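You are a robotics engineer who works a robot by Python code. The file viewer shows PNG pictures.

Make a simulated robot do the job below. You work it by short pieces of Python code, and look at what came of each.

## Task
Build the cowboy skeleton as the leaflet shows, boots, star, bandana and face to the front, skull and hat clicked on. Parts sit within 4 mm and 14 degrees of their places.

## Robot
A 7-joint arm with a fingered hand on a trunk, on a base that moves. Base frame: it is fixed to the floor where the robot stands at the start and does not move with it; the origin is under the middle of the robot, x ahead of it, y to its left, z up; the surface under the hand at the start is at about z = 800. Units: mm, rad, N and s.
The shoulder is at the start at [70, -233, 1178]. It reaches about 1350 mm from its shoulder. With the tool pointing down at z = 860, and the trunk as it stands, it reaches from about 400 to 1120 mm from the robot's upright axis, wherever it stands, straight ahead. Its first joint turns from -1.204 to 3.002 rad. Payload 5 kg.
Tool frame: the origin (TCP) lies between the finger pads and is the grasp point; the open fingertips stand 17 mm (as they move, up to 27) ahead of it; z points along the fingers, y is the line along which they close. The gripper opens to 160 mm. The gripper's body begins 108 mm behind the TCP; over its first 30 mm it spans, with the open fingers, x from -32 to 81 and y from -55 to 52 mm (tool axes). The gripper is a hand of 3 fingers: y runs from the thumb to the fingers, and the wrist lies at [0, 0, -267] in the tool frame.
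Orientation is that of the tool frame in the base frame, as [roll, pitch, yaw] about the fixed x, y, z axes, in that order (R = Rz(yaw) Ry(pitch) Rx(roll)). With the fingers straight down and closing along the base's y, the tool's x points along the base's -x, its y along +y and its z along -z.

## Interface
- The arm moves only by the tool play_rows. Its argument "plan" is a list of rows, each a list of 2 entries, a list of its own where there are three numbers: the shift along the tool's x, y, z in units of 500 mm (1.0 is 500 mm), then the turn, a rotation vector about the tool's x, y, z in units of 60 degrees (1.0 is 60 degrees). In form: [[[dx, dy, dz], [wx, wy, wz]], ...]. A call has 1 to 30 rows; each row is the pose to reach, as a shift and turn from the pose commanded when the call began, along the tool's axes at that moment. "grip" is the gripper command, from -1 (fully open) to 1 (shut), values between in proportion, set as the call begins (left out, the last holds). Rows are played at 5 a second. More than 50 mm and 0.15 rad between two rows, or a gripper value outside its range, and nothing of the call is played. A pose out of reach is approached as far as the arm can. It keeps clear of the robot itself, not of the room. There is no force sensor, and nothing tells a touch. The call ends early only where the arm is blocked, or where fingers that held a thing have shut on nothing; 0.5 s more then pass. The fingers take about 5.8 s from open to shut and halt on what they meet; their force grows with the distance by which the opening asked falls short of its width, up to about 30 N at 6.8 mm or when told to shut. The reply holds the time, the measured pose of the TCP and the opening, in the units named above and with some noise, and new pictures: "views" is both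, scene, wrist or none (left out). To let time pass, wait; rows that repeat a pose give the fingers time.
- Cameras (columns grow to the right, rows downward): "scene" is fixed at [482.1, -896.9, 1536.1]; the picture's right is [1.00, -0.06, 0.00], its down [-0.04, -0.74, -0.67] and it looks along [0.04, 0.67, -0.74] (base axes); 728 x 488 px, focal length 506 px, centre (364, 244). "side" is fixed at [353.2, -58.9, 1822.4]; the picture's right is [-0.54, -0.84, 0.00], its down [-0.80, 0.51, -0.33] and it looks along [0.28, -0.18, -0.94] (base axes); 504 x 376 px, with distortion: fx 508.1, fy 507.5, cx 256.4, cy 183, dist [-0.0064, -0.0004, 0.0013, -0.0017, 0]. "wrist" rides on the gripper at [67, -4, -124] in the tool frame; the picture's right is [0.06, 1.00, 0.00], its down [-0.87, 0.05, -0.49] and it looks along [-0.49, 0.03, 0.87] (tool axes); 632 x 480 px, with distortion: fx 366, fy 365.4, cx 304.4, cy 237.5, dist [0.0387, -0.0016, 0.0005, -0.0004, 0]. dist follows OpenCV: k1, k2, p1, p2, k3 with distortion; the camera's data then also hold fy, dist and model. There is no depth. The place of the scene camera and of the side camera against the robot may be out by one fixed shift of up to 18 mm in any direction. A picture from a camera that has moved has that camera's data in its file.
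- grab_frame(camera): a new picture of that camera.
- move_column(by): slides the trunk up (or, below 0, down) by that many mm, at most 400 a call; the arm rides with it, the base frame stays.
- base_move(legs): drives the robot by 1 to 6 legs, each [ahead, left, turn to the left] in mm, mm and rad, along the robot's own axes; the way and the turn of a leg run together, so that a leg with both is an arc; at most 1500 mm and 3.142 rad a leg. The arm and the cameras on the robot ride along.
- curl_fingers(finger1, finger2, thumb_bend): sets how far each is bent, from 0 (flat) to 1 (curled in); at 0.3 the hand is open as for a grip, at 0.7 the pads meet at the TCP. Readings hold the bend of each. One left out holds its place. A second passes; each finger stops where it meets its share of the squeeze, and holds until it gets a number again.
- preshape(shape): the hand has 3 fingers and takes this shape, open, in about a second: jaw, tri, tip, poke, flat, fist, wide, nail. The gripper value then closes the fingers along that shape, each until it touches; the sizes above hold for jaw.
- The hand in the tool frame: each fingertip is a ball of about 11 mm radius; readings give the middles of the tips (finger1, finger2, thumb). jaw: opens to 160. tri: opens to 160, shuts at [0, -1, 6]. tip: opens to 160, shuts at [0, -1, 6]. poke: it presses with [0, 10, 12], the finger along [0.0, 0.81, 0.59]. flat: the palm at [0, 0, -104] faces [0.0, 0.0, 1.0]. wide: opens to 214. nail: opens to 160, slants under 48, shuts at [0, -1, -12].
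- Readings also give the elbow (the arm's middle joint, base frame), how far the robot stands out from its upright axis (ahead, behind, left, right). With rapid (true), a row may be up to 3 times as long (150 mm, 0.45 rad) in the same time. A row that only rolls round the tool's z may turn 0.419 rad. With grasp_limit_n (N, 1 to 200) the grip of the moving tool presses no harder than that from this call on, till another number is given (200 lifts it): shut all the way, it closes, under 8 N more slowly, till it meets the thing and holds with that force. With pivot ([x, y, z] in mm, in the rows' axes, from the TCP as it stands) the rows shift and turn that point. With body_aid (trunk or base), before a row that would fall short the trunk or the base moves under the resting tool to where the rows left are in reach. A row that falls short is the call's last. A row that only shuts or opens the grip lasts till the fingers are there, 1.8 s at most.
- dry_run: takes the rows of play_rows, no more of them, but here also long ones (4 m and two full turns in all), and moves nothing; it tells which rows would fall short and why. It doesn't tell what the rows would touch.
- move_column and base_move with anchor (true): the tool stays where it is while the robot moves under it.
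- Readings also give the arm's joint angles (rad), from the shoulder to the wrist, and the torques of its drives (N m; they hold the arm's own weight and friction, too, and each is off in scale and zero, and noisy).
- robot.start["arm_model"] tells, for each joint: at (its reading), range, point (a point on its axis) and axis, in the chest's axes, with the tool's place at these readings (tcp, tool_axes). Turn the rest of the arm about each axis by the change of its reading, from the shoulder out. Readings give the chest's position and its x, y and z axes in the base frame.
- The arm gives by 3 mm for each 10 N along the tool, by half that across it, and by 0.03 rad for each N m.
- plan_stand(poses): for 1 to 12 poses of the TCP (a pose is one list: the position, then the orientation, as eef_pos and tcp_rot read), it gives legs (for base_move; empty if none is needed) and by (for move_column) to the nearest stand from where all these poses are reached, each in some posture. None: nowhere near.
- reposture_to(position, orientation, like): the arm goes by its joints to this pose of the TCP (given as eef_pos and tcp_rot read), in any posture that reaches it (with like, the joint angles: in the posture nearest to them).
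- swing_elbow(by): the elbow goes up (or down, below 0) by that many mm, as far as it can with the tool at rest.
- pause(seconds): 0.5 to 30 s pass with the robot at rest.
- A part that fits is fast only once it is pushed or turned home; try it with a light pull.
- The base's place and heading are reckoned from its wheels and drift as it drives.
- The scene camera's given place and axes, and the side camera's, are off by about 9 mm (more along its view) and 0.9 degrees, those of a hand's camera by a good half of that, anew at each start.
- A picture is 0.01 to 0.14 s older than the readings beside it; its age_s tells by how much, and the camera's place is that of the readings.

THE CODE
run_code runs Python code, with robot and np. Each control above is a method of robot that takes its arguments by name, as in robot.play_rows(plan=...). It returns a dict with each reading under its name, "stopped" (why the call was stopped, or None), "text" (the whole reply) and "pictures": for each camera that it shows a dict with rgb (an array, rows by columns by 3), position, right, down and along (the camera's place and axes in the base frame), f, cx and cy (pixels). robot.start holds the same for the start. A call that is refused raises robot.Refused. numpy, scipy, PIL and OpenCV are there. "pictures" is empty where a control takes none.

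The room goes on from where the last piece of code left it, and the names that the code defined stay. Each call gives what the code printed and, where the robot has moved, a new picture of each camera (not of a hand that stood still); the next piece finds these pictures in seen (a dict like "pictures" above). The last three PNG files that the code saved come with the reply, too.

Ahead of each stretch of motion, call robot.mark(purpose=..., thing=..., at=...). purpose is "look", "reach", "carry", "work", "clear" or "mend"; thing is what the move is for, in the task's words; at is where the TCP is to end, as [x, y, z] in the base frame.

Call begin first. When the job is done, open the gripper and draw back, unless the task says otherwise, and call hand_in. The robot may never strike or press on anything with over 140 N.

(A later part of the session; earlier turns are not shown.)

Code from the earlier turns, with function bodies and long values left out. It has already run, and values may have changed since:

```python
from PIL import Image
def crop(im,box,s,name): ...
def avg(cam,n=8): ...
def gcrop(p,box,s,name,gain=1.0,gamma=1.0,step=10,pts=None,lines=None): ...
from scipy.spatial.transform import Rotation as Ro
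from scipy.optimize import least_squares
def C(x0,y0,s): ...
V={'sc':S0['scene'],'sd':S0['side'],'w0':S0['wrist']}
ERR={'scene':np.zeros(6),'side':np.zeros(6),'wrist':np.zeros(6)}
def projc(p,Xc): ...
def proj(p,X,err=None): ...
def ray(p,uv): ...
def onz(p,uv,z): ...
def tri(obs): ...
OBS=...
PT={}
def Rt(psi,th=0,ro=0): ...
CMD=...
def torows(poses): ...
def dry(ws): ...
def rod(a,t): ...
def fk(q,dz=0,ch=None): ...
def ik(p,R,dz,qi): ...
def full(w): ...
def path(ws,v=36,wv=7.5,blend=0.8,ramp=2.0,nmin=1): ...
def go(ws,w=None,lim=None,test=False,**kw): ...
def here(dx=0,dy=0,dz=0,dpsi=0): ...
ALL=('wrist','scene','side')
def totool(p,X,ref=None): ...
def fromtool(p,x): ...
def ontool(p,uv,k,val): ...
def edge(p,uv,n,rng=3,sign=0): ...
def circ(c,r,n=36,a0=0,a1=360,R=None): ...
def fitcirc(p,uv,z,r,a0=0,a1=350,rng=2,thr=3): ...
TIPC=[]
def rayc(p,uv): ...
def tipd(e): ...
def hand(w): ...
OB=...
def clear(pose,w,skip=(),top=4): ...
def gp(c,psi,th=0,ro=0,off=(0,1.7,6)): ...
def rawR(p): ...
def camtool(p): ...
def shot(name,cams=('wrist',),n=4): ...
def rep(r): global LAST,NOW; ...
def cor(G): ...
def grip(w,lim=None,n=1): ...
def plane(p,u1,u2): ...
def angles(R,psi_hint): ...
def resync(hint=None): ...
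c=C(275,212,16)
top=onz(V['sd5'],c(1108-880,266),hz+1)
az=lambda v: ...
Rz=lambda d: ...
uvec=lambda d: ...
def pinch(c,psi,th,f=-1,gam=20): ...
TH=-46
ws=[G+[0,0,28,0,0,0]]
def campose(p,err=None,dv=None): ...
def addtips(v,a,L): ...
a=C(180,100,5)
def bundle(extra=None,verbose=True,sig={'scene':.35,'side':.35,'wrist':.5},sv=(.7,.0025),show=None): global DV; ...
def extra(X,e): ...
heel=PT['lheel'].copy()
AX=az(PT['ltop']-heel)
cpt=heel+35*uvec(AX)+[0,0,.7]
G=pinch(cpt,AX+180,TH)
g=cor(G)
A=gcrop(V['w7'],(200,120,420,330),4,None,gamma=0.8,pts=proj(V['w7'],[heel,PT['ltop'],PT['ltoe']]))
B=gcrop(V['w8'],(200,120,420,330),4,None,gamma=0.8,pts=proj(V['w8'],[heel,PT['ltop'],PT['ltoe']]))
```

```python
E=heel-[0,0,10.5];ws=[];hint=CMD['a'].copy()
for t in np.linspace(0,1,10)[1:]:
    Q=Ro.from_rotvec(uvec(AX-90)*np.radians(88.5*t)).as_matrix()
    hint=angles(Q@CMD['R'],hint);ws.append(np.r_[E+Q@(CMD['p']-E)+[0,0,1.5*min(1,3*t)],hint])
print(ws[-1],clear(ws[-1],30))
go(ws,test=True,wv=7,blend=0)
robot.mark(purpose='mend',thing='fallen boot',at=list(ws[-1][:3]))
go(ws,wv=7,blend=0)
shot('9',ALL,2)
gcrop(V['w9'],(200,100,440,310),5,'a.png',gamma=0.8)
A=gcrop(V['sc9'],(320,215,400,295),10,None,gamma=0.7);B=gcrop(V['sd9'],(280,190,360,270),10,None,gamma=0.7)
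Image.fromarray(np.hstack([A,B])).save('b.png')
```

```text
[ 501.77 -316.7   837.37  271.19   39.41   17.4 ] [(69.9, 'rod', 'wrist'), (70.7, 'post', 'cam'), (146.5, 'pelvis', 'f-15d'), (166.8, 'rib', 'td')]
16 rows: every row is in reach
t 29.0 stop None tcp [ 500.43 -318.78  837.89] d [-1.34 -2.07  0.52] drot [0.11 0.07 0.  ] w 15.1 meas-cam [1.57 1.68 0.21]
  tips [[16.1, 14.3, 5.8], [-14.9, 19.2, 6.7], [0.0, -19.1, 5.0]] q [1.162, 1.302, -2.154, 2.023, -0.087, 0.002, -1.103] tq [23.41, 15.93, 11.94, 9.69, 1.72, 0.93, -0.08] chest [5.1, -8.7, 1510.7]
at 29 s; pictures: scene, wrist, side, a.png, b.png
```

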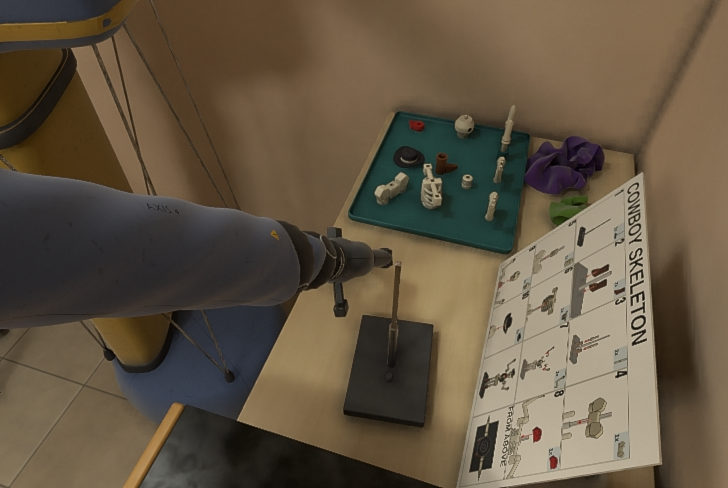

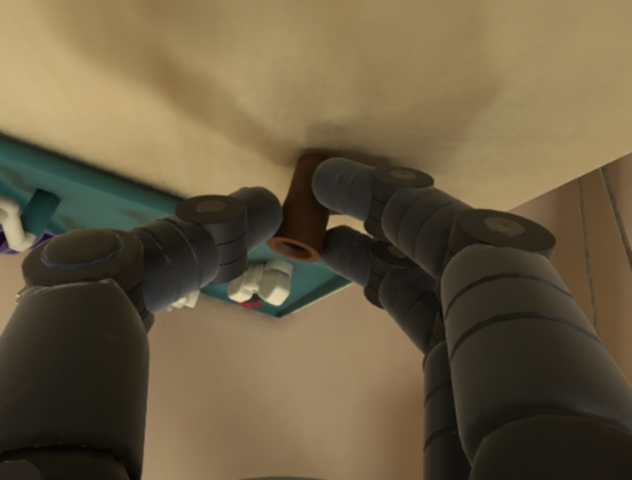

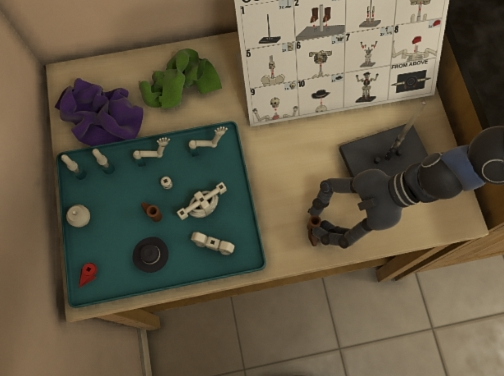

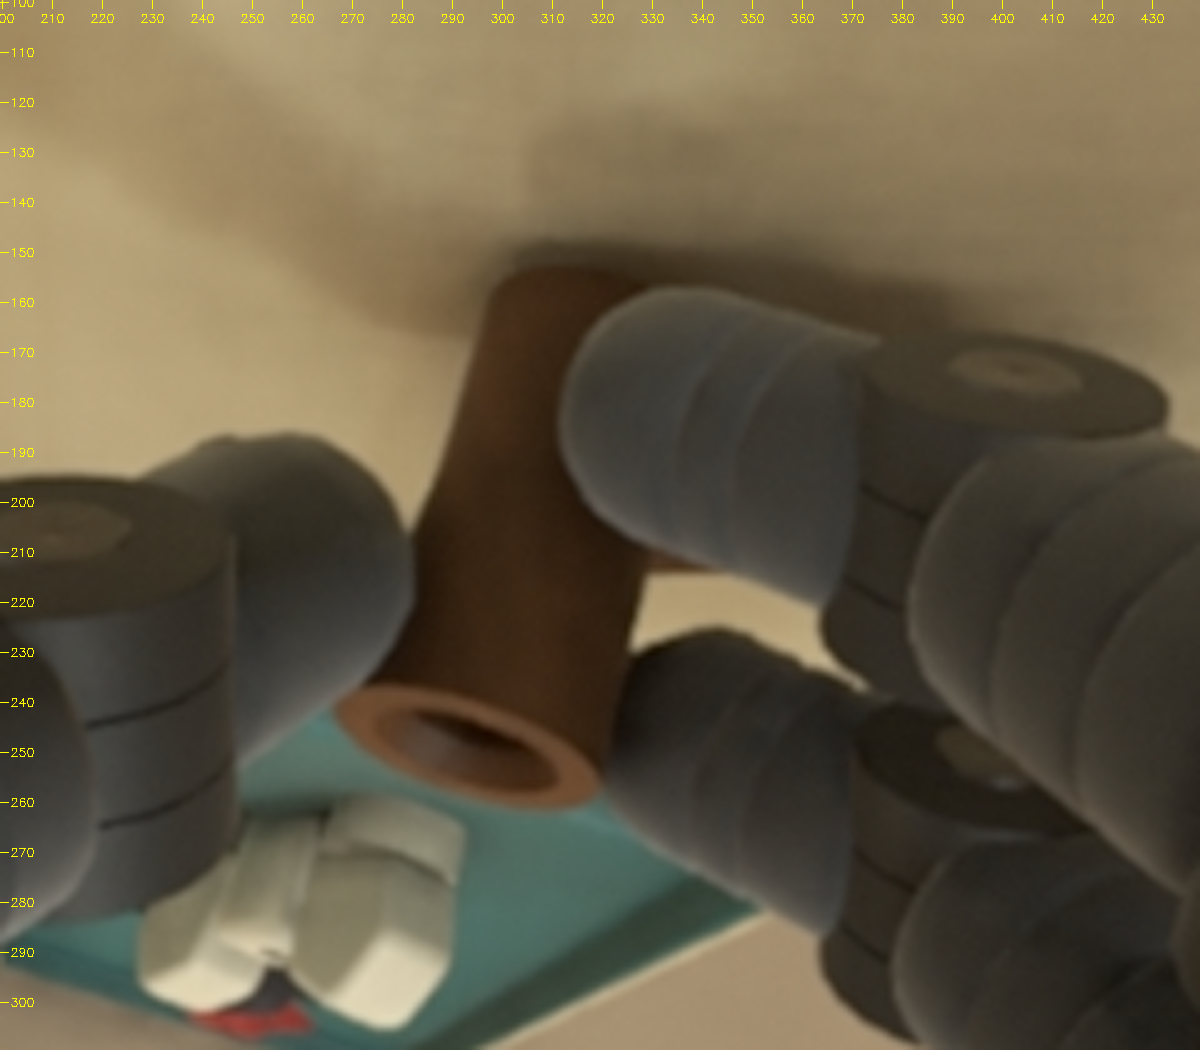

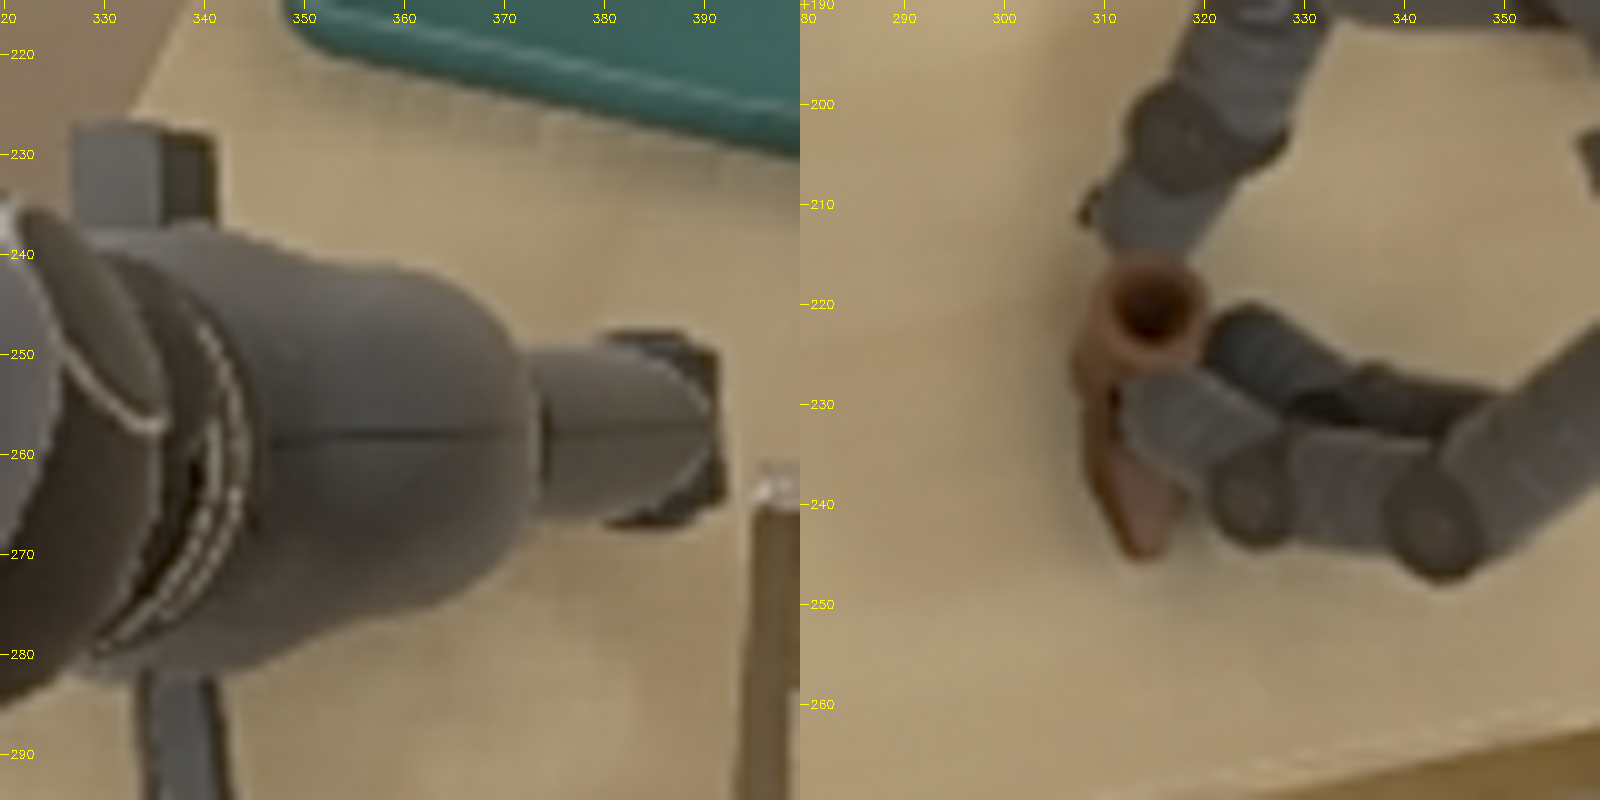

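```python
def fitcirc3(p,c0,n0,r,rng=3,thr=3,a0=0,a1=350,fixn=False):
    n0=np.array(n0,float);B=Ro.align_vectors([n0],[[0,0,1]])[0].as_matrix();x=np.r_[c0,0,0].astype(float)
    mk=lambda x:proj(p,circ(x[:3],r,48,a0,a1,B@Ro.from_rotvec([x[3],x[4],0]).as_matrix()))
    for it in range(4):
        U=mk(x);T=np.gradient(U,axis=0);Nn=np.c_[T[:,1],-T[:,0]];Nn/=np.linalg.norm(Nn,axis=1)[:,None]
        E=[edge(p,u,n,rng if it<2 else 1.5) for u,n in zip(U,Nn)];ok=np.array([m>thr for e,m in E]);Q=np.array([e for e,m in E])
        s=least_squares(lambda x:np.r_[((mk(x)-Q)*Nn).sum(1)[ok],x[3:]*(1000 if fixn else .5)],x,loss='soft_l1',f_scale=.4);x=s.x
    n=B@Ro.from_rotvec([x[3],x[4],0]).as_matrix()[:,2]
    print('circle3',x[:3],'tilt',np.degrees(n[:2]),'n',ok.sum(),'res',np.median(abs(s.fun)).round(2));return x[:3],n,mk(x)
a=C(200,100,5);c=C(280,190,10)
c0=tri({'w9':a(470,748),'sd9':c(1152-800,315)});print(c0)
c1,n1,U=fitcirc3(V['w9'],c0,[0,0,1],12.1)
toe=onz(V['sd9'],c(1147-800,558),806);print(toe,az(toe-c0),fromtool(V['w9'],V['w9']['tips']))
print(onz(V['w9'],a(565,265),802.5))
gcrop(V['w9'],(200,100,440,310),5,'a.png',gamma=0.7,lines=[U,proj(V['w9'],circ(c1-44*n1,10.5))])
```

```text
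[ 505.1  -303.44  845.13]
circle3 [ 504.74 -302.94  845.18] tilt [ 0.17 -2.69] n 48 res 0.08
[ 471.02 -283.66  806.  ] 149.86985558148575 [[ 488.63 -325.2   820.09]
 [ 483.71 -299.9   838.03]
 [ 520.16 -318.96  838.59]]
[ 506.23 -314.88  802.5 ]
at 29 s; pictures: a.png
```

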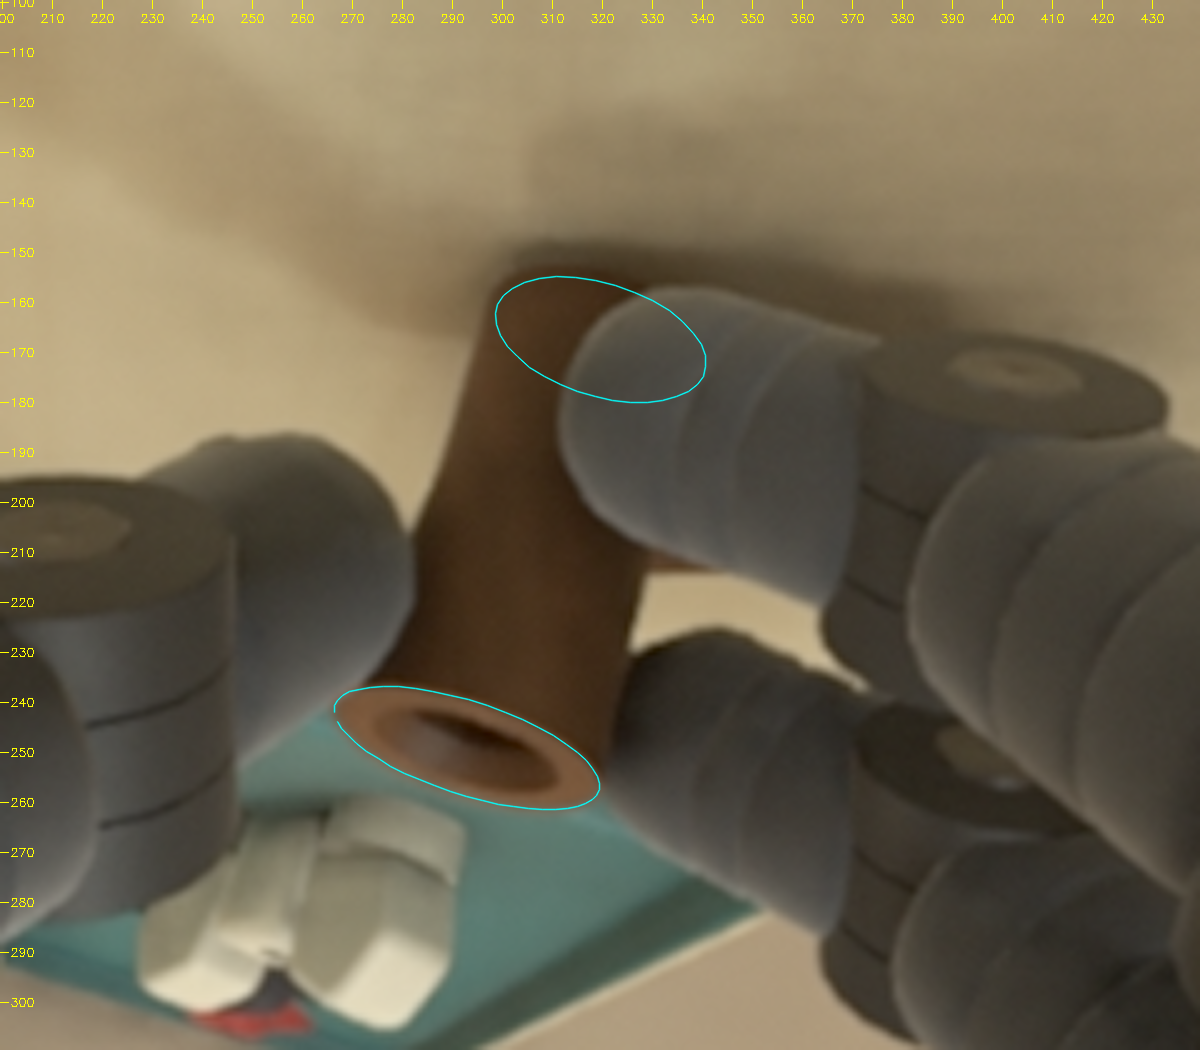

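```python
def ballout(p,c,r=11):
    o,_=campose(p);d=c-o;L=np.linalg.norm(d);B=Ro.align_vectors([d/L],[[0,0,1]])[0].as_matrix()
    return proj(p,circ(c-d/L*r*r/L,r*np.sqrt(1-r*r/L/L),40,R=B))
tl=lambda p:[ballout(p,x) for x in fromtool(p,p['tips'])]
A=gcrop(V['w1'],(10,150,140,310),6,None,gamma=0.7,lines=tl(V['w1']));B=gcrop(V['w1'],(460,150,590,310),6,None,gamma=0.7,lines=tl(V['w1']))
Image.fromarray(np.hstack([A,B])).save('a.png')
A=gcrop(V['sc6'],(335,215,395,275),14,None,gamma=0.7,lines=tl(V['sc6']));B=gcrop(V['sd9'],(290,195,350,255),14,None,gamma=0.7,lines=tl(V['sd9'])+[proj(V['sd9'],circ(c1,12))])
A2=gcrop(V['sc1'],(420,45,480,125),14,None,gamma=0.7,lines=tl(V['sc1']));B2=gcrop(V['sc8'],(335,205,395,285),14,None,gamma=0.7,lines=tl(V['sc8']))
Image.fromarray(np.hstack([A,B])).save('b.png');Image.fromarray(np.hstack([A2,B2])).save('c.png')
```

```text
at 29 s; pictures: a.png, b.png, c.png
```

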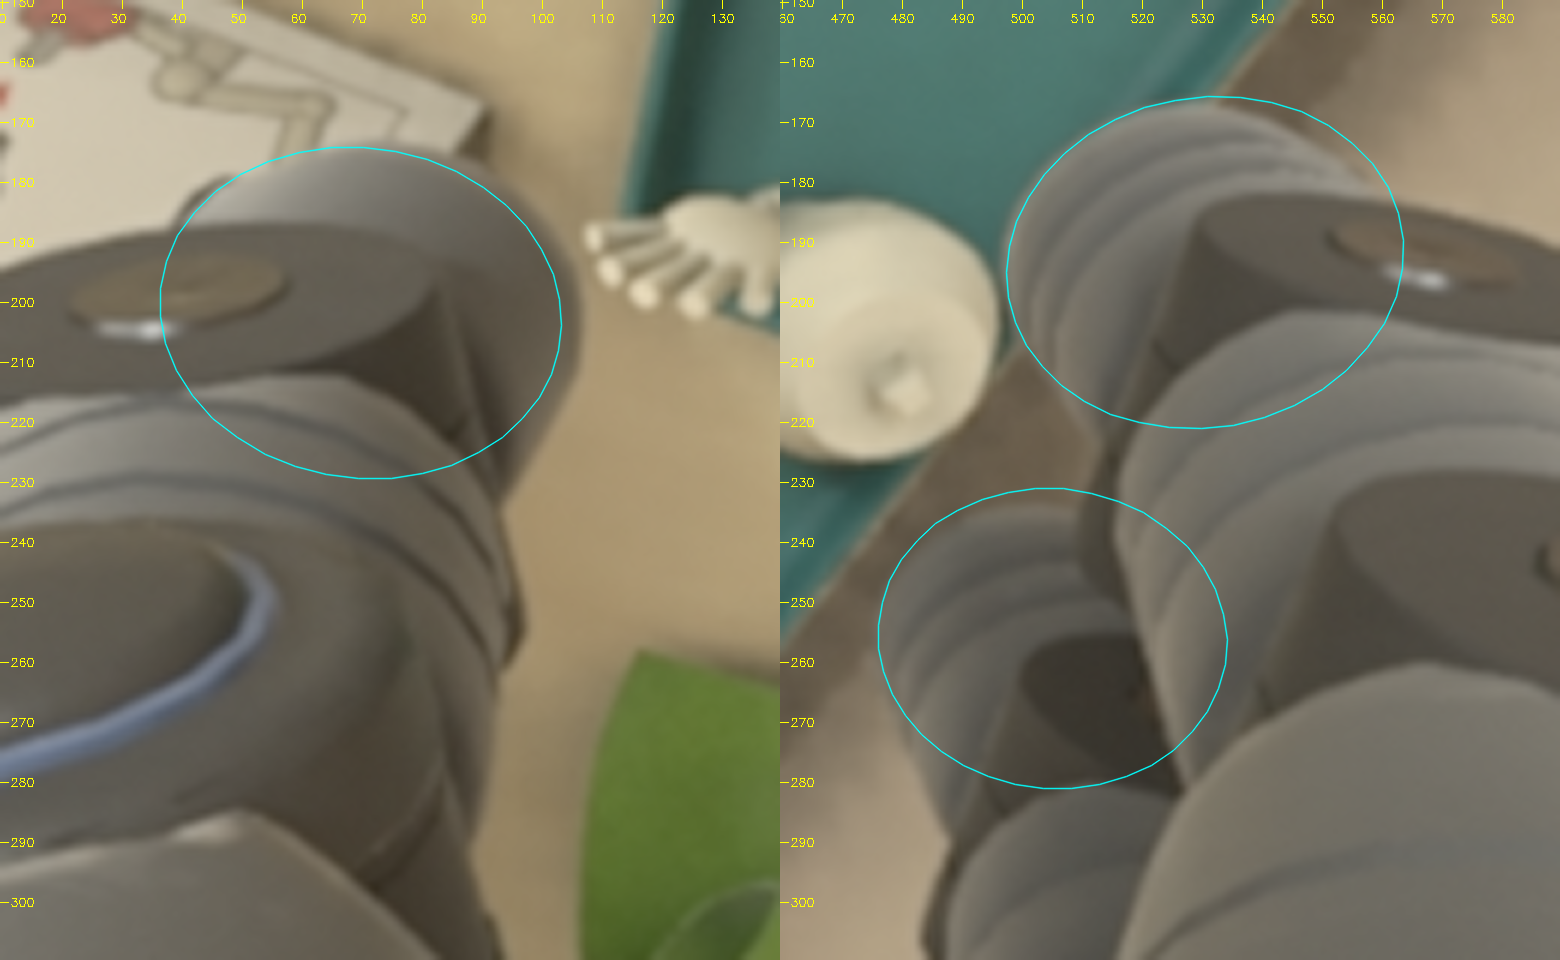

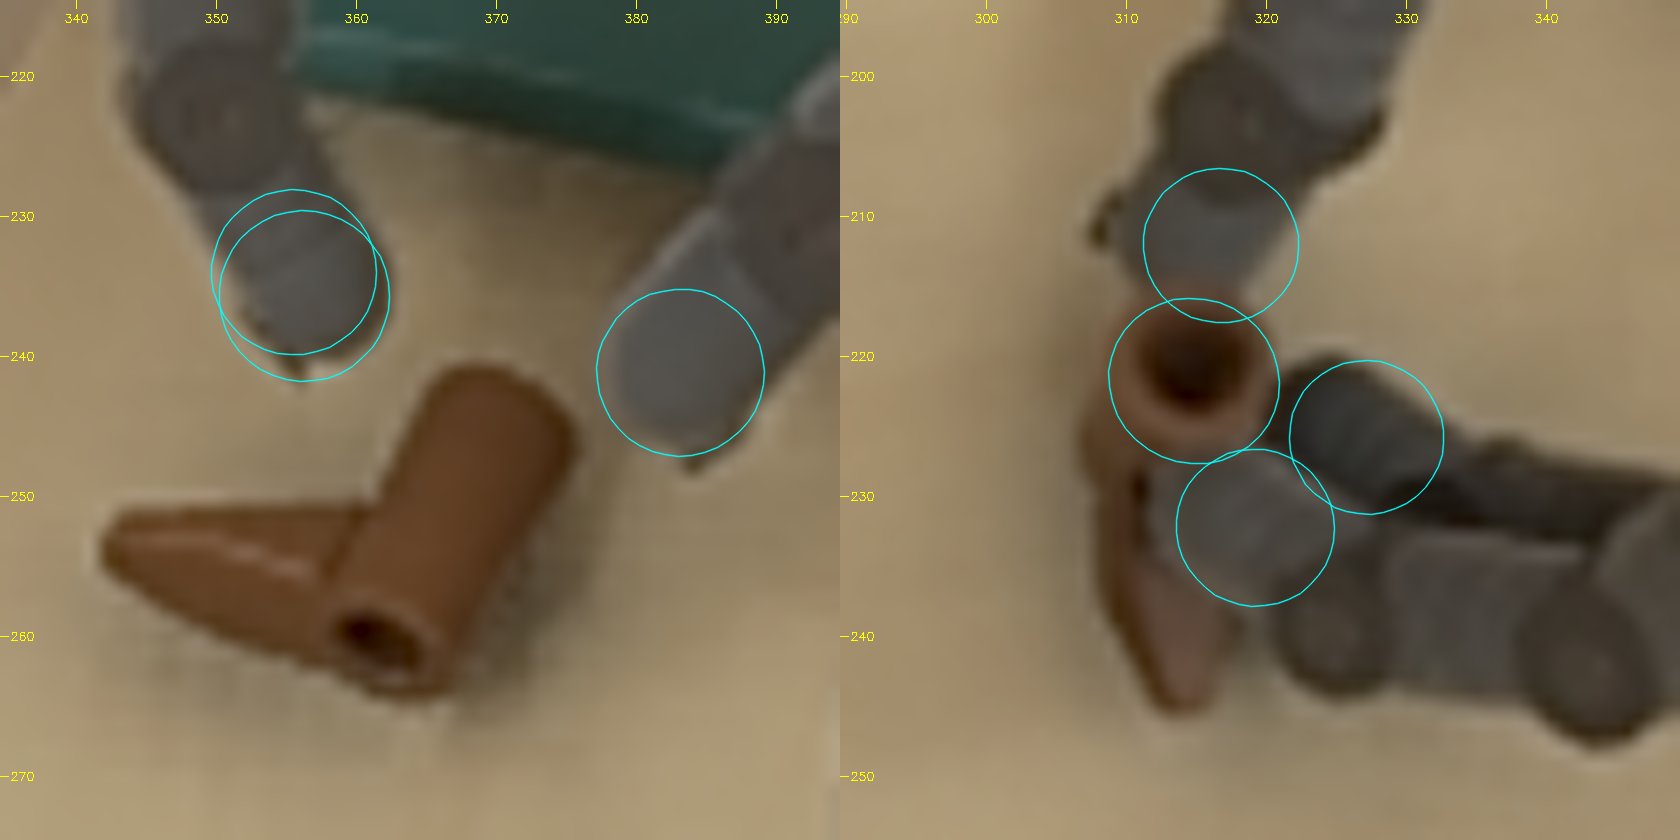

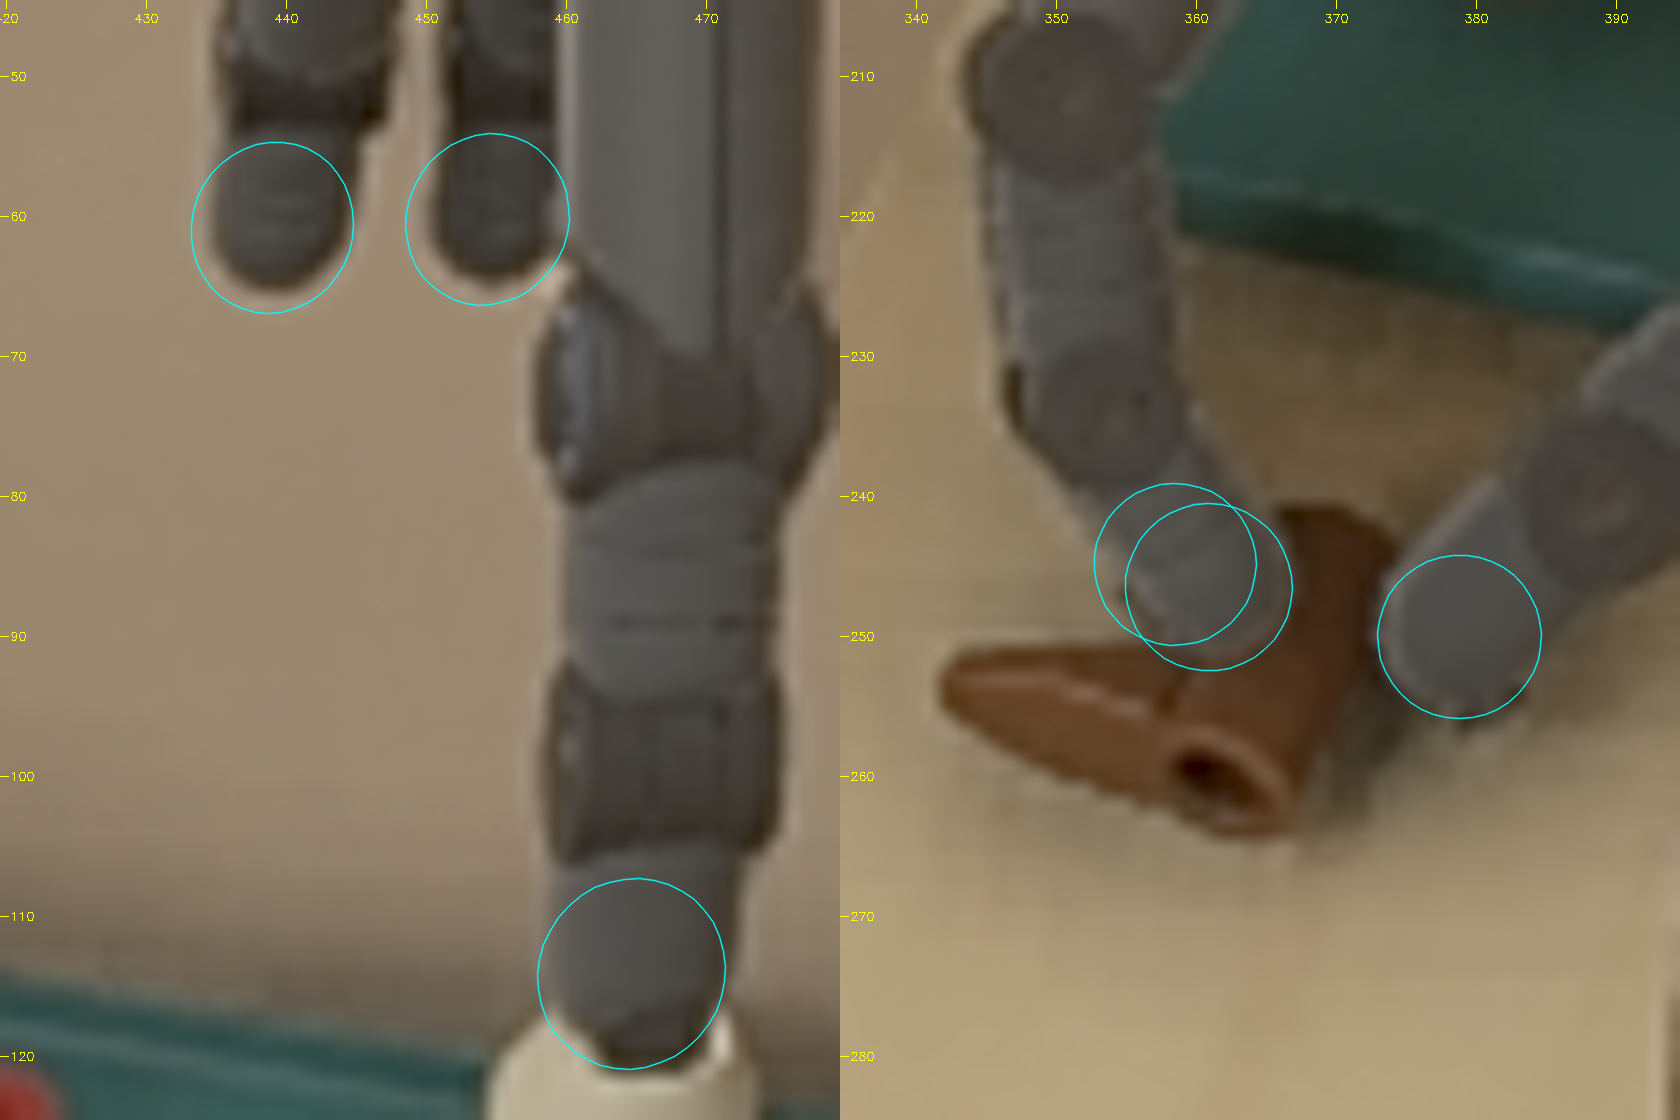

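```python
def play(pts,w=None,lim=None):
    a={}
    if w is not None:a['grip']=float(1-w/80)
    if lim is not None:a['grasp_limit_n']=lim
    pts=np.array(pts)
    for ch in np.array_split(pts,int(np.ceil(len(pts)/30))):
        r=robot.play_rows(plan=torows([(p[:3],Rt(*p[3:])) for p in ch]),**a)
        CMD.update(p=ch[-1,:3].copy(),R=Rt(*ch[-1,3:]),a=ch[-1,3:].copy())
        ex=[k for k in r if k not in robot.start]
        if r['stopped'] or ex:
            print('!!',r['stopped'],{k:r[k] for k in ex})
            if r['stopped']:
                CMD['p']=np.array(r['eef_pos']);CMD['R']=Ro.from_euler('xyz',r['tcp_rot']).as_matrix();CMD['a']=angles(CMD['R'],CMD['a']);rep(r)
                raise RuntimeError('stopped')
    rep(r);return r
def go(ws,w=None,lim=None,test=False,wait=0,**kw):
    pts=path(ws,**kw)
    if test:
        idx=np.unique(np.linspace(0,len(pts)-1,min(30,len(pts))).round().astype(int))
        print(len(pts),'rows:',robot.dry_run(plan=torows([(p[:3],Rt(*p[3:])) for p in pts[idx]]))['text'].split('\n')[0]);return pts
    return play([here()]*wait+list(pts),w,lim)
G=gp([505,-302,835],260,18,0,(0,2,6))
robot.mark(purpose='mend',thing='boot',at=list(G[:3]))
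go([G],w=34,wait=2,wv=5.5)
shot('10',ALL)
c1,n1,U=fitcirc3(V['w10'],[505,-302,845],[0,0,1],11.95,rng=7,fixn=True)
print(totool(V['w10'],c1-[0,0,10]))
gcrop(V['w10'],(200,100,440,310),5,'a.png',gamma=0.7,lines=[U,proj(V['w10'],circ(c1-44*n1,10.5))])
```

```text
t 32.1 stop None tcp [ 506.14 -305.94  840.87] d [-0.5  -1.77  0.16] drot [ 0.15 -0.17 -0.31] w 33.9 meas-cam [ 0.26  0.74 -0.37]
  tips [[14.6, 27.6, 5.6], [-15.1, 27.5, 5.4], [-0.1, -29.4, 5.1]] q [1.351, 1.126, -2.136, 2.084, -0.639, -0.26, -0.651] tq [32.93, 8.19, 13.08, 8.03, 0.8, 0.32, -0.04] chest [4.8, -6.8, 1509.7]
circle3 [ 507.35 -284.56  824.65] tilt [-0.  0.] n 41 res 0.57
[-12.01   2.71  31.53]
at 32 s; pictures: scene, wrist, side, a.png
```

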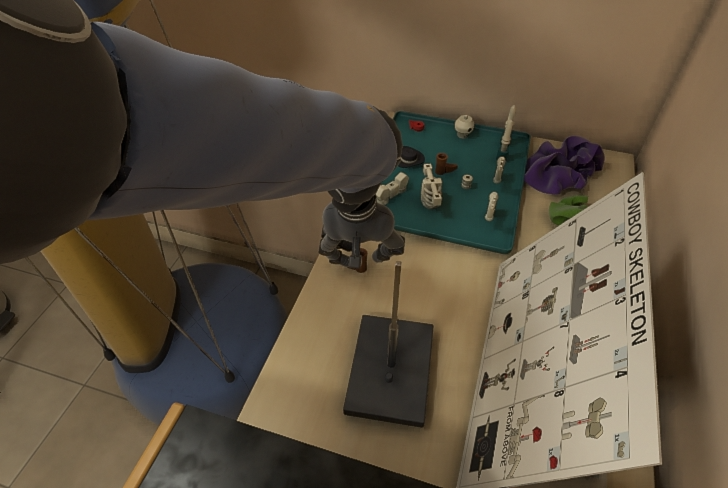

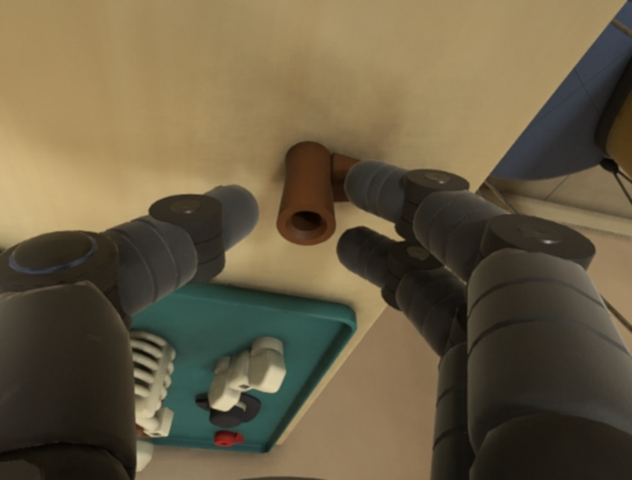

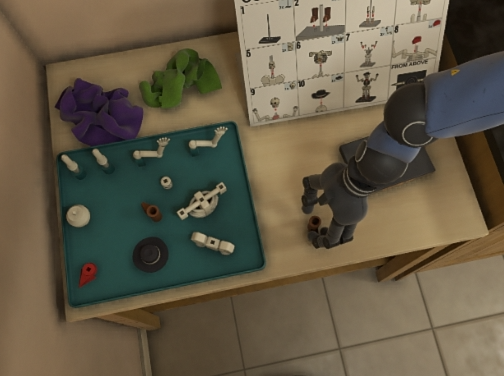

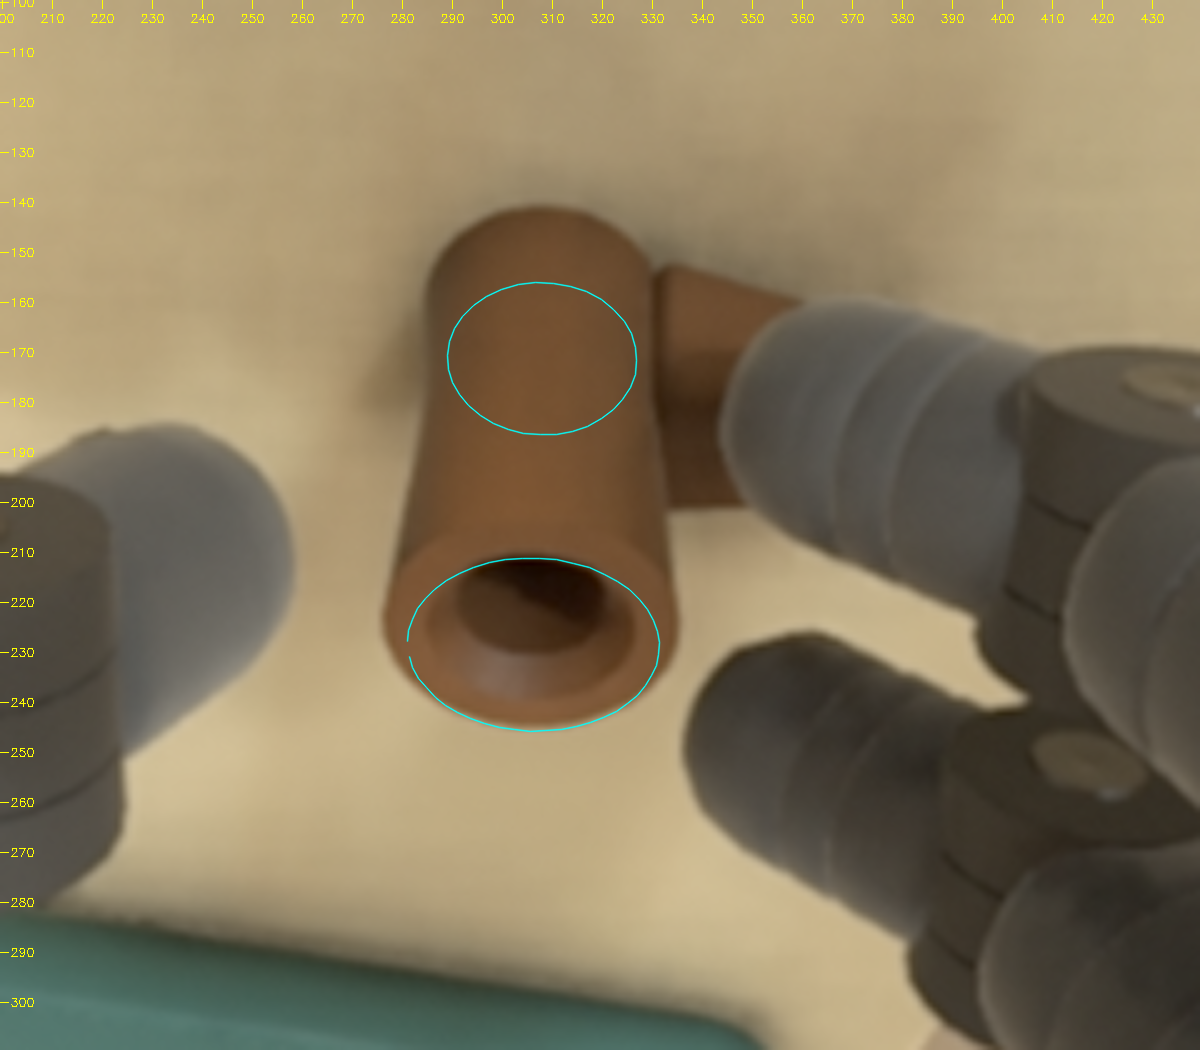

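```python
p=V['w10'];a=C(200,100,5)
c1,n1,U=fitcirc3(p,onz(p,a(531,622),845),[0,0,1],11.95,rng=2,fixn=True,a0=-15,a1=175)
c2,n2,U2=fitcirc3(p,onz(p,a(541,295),801),[0,0,1],11,rng=2,fixn=True,a0=180,a1=345)
print(totool(p,c1-[0,0,10]),onz(p,proj(p,c2),801),onz(p,proj(p,c1),845))
print(tri({'w10':proj(p,c1),'sd10':(314.7,222)}))
gcrop(V['w10'],(200,100,440,310),5,'a.png',gamma=0.7,lines=[U,U2]);gcrop(V['sd10'],(290,195,350,255),14,'b.png',gamma=0.7,lines=tl(V['sd10'])+[proj(V['sd10'],circ(c1,12))])
```

```text
circle3 [ 504.78 -304.79  841.86] tilt [ 0. -0.] n 48 res 0.07
circle3 [ 504.5 -306.6  801. ] tilt [-0.  0.] n 48 res 0.09
[1.96 1.57 8.83] [ 504.5 -306.6  801. ] [ 504.33 -308.01  845.  ]
[ 505.01 -303.52  840.63]
at 32 s; pictures: a.png, b.png
```

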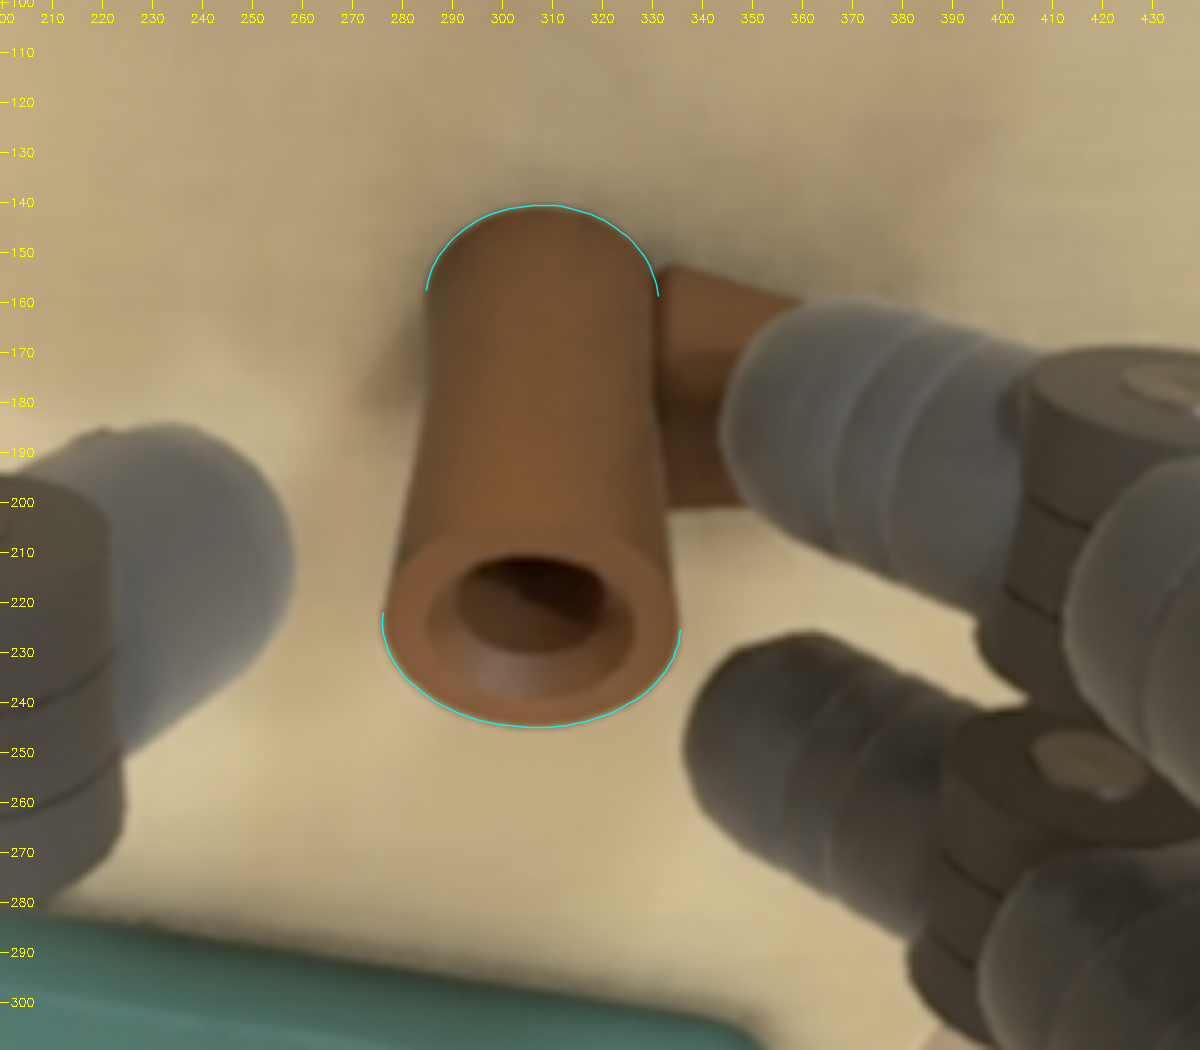

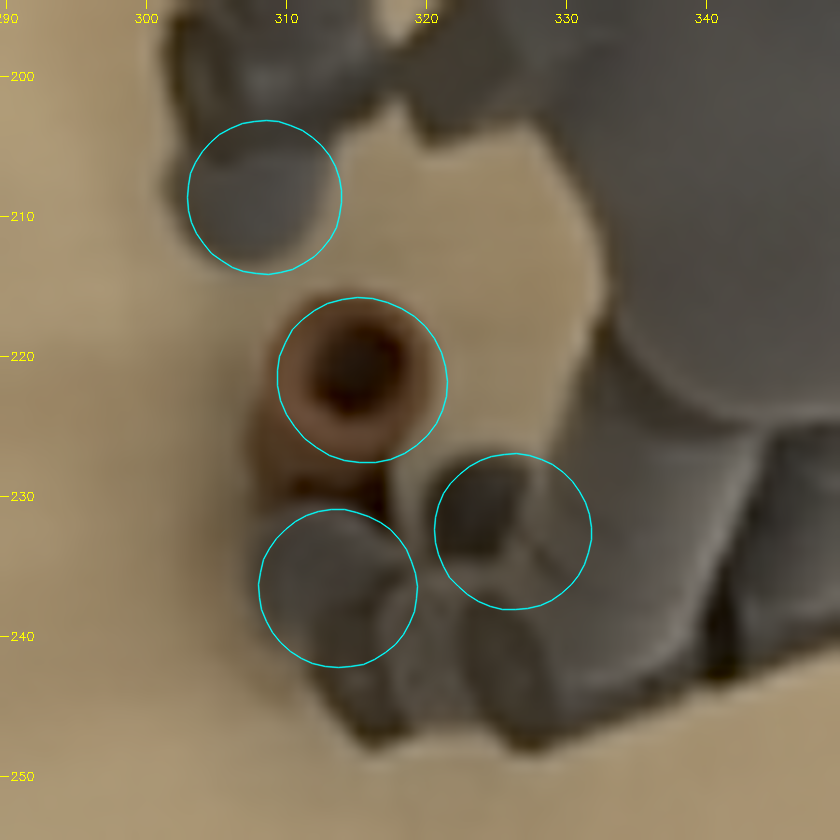

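```python
d=p['Rm']@(totool(p,c1-[0,0,10.5])-[0,2,6]);print(d)
go([here(*d)],v=5,ramp=1)
grip(10,4)
shot('11')
robot.mark(purpose='carry',thing='boot',at=[537,-543,860])
go([here(dz=30),here(-40,-55,36,4)],v=14)
shot('12')
o=[]
for v in('w11','w12'):
    q=V[v];c,n,U=fitcirc3(q,fromtool(q,[0,2,6])+[0,0,10.5],[0,0,1],11.95,rng=4,a0=-15,a1=175);print(totool(q,c))
    o.append(gcrop(q,(220,120,400,290),5,None,gamma=0.7,lines=[U,proj(q,circ(c-[0,0,44],11))]))
Image.fromarray(np.hstack(o)).save('a.png')
```

```text
[ 0.26 -1.05 -3.8 ]
t 33.0 stop None tcp [ 505.08 -306.11  836.69] d [-1.82 -0.89 -0.22] drot [ 0.14  0.06 -0.1 ] w 33.9 meas-cam [ 1.42 -1.19 -0.49]
  tips [[14.6, 27.6, 5.6], [-15.1, 27.5, 5.4], [-0.1, -29.4, 5.1]] q [1.344, 1.121, -2.136, 2.077, -0.635, -0.26, -0.656] tq [32.44, 8.38, 13.3, 8.59, 0.93, 0.41, -0.04] chest [4.3, -7.1, 1509.8]
t 34.2 stop None tcp [ 505.12 -306.1   836.91] d [-1.78 -0.88  0.  ] drot [ 0.15  0.04 -0.11] w 14.9 meas-cam [ 1.48 -1.1  -0.41]
  tips [[14.5, 17.4, 6.0], [-15.7, 17.0, 6.0], [0.2, -19.0, 5.2]] q [1.344, 1.121, -2.136, 2.077, -0.635, -0.26, -0.656] tq [32.85, 8.94, 13.07, 8.34, 0.63, 0.21, 0.0] chest [4.5, -8.0, 1510.6]
t 36.5 stop None tcp [ 467.58 -360.53  873.17] d [ 0.68 -0.31  0.27] drot [ 0.11 -0.22 -0.04] w 14.7 meas-cam [-0.68 -1.77 -0.17]
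  tips [[15.3, 18.5, 7.4], [-15.7, 17.0, 6.0], [0.2, -19.0, 5.2]] q [1.407, 1.278, -2.15, 2.147, -0.702, -0.208, -0.796] tq [27.27, 6.53, 13.49, 8.36, 0.57, 0.4, 0.03] chest [4.1, -8.3, 1510.4]
circle3 [ 503.52 -306.59  844.38] tilt [ 0.48 -4.38] n 48 res 0.1
[-1.6   1.5  -7.34]
circle3 [ 465.56 -360.15  879.57] tilt [-1.06 -4.44] n 48 res 0.08
[-2.16  2.03 -6.03]
at 37 s; pictures: scene, wrist, side, a.png
```

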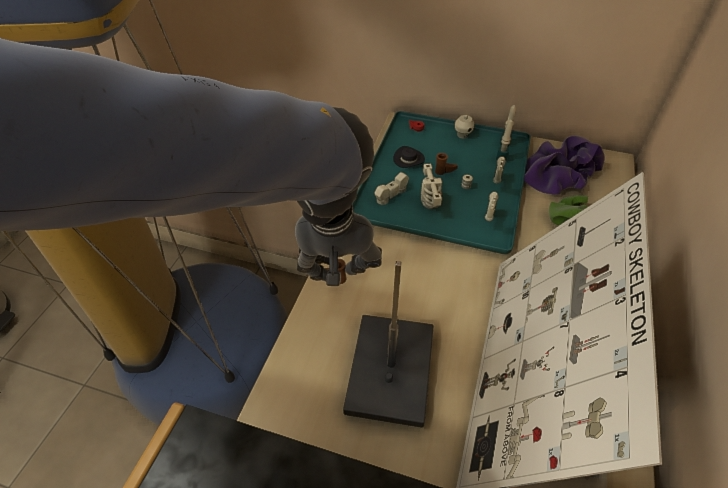

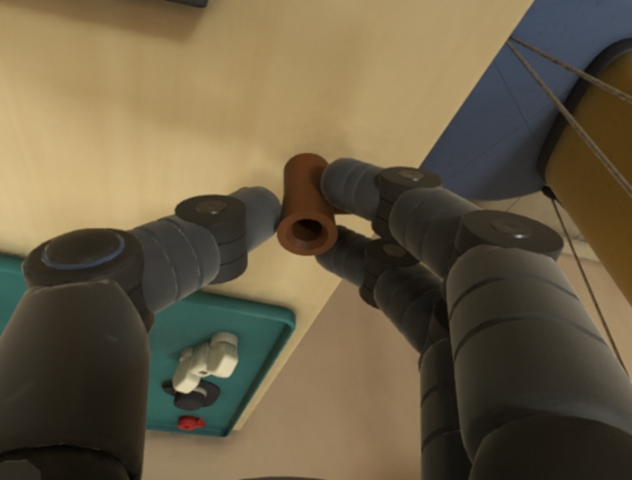

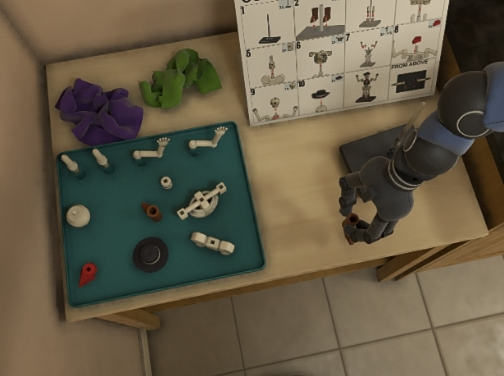

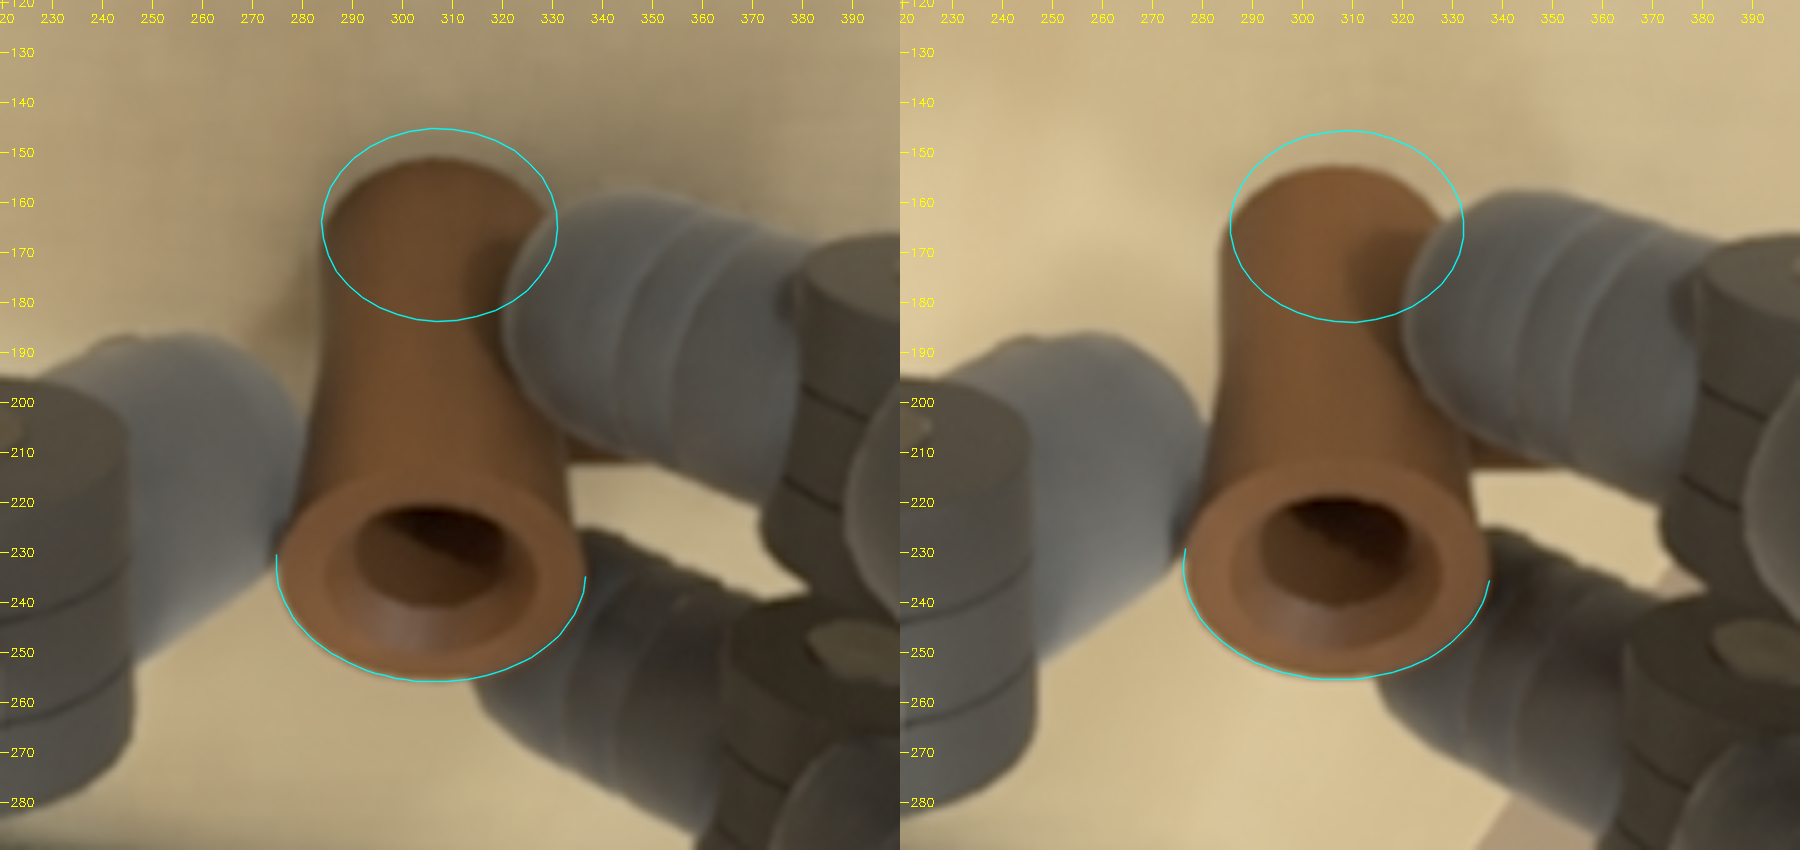

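```python
OB['rod']=([541.8,-516.4,820],[541.8,-516.4,1063],4.5);OB['post']=([541.8,-516.4,820],[541.8,-516.4,922],6.5)
H=gp([536.6,-541.5,887],277,18,0,(0,2,6))
ws=[(425,-440,885,268,18),(420,-545,893,273,18),(505,-580,893,277,18),H]
pts=go(ws,test=True,v=[32,32,28,18],blend=1.3)
print(min(clear(p,16,top=1) for p in pts))
go(ws,v=[32,32,28,18],blend=1.3)
shot('13',ALL)
q=V['w13']
gcrop(q,(200,60,420,290),5,'a.png',gamma=0.55,pts=proj(q,[PT['pegM']]))
A=gcrop(V['sc13'],(340,310,440,420),8,None,gamma=0.6);B=gcrop(V['sd13'],(345,95,445,205),8,None,gamma=0.6)
Image.fromarray(np.hstack([A,B])).save('b.png')
```

```text
15 rows: every row is in reach
[(8.0, 'rod', 'box')]
t 40.4 stop None tcp [ 539.05 -541.69  893.08] d [0.24 1.41 0.38] drot [-0.02  0.21  0.14] w 14.6 meas-cam [-1.35 -1.91 -0.88]
  tips [[15.3, 18.5, 7.4], [-15.7, 17.0, 6.0], [0.2, -19.0, 5.2]] q [1.491, 1.358, -2.087, 1.813, -0.908, 0.143, -1.281] tq [28.94, 4.86, 16.75, 4.13, 0.13, 0.47, 0.05] chest [3.9, -9.9, 1509.0]
at 40 s; pictures: scene, wrist, side, a.png, b.png
```

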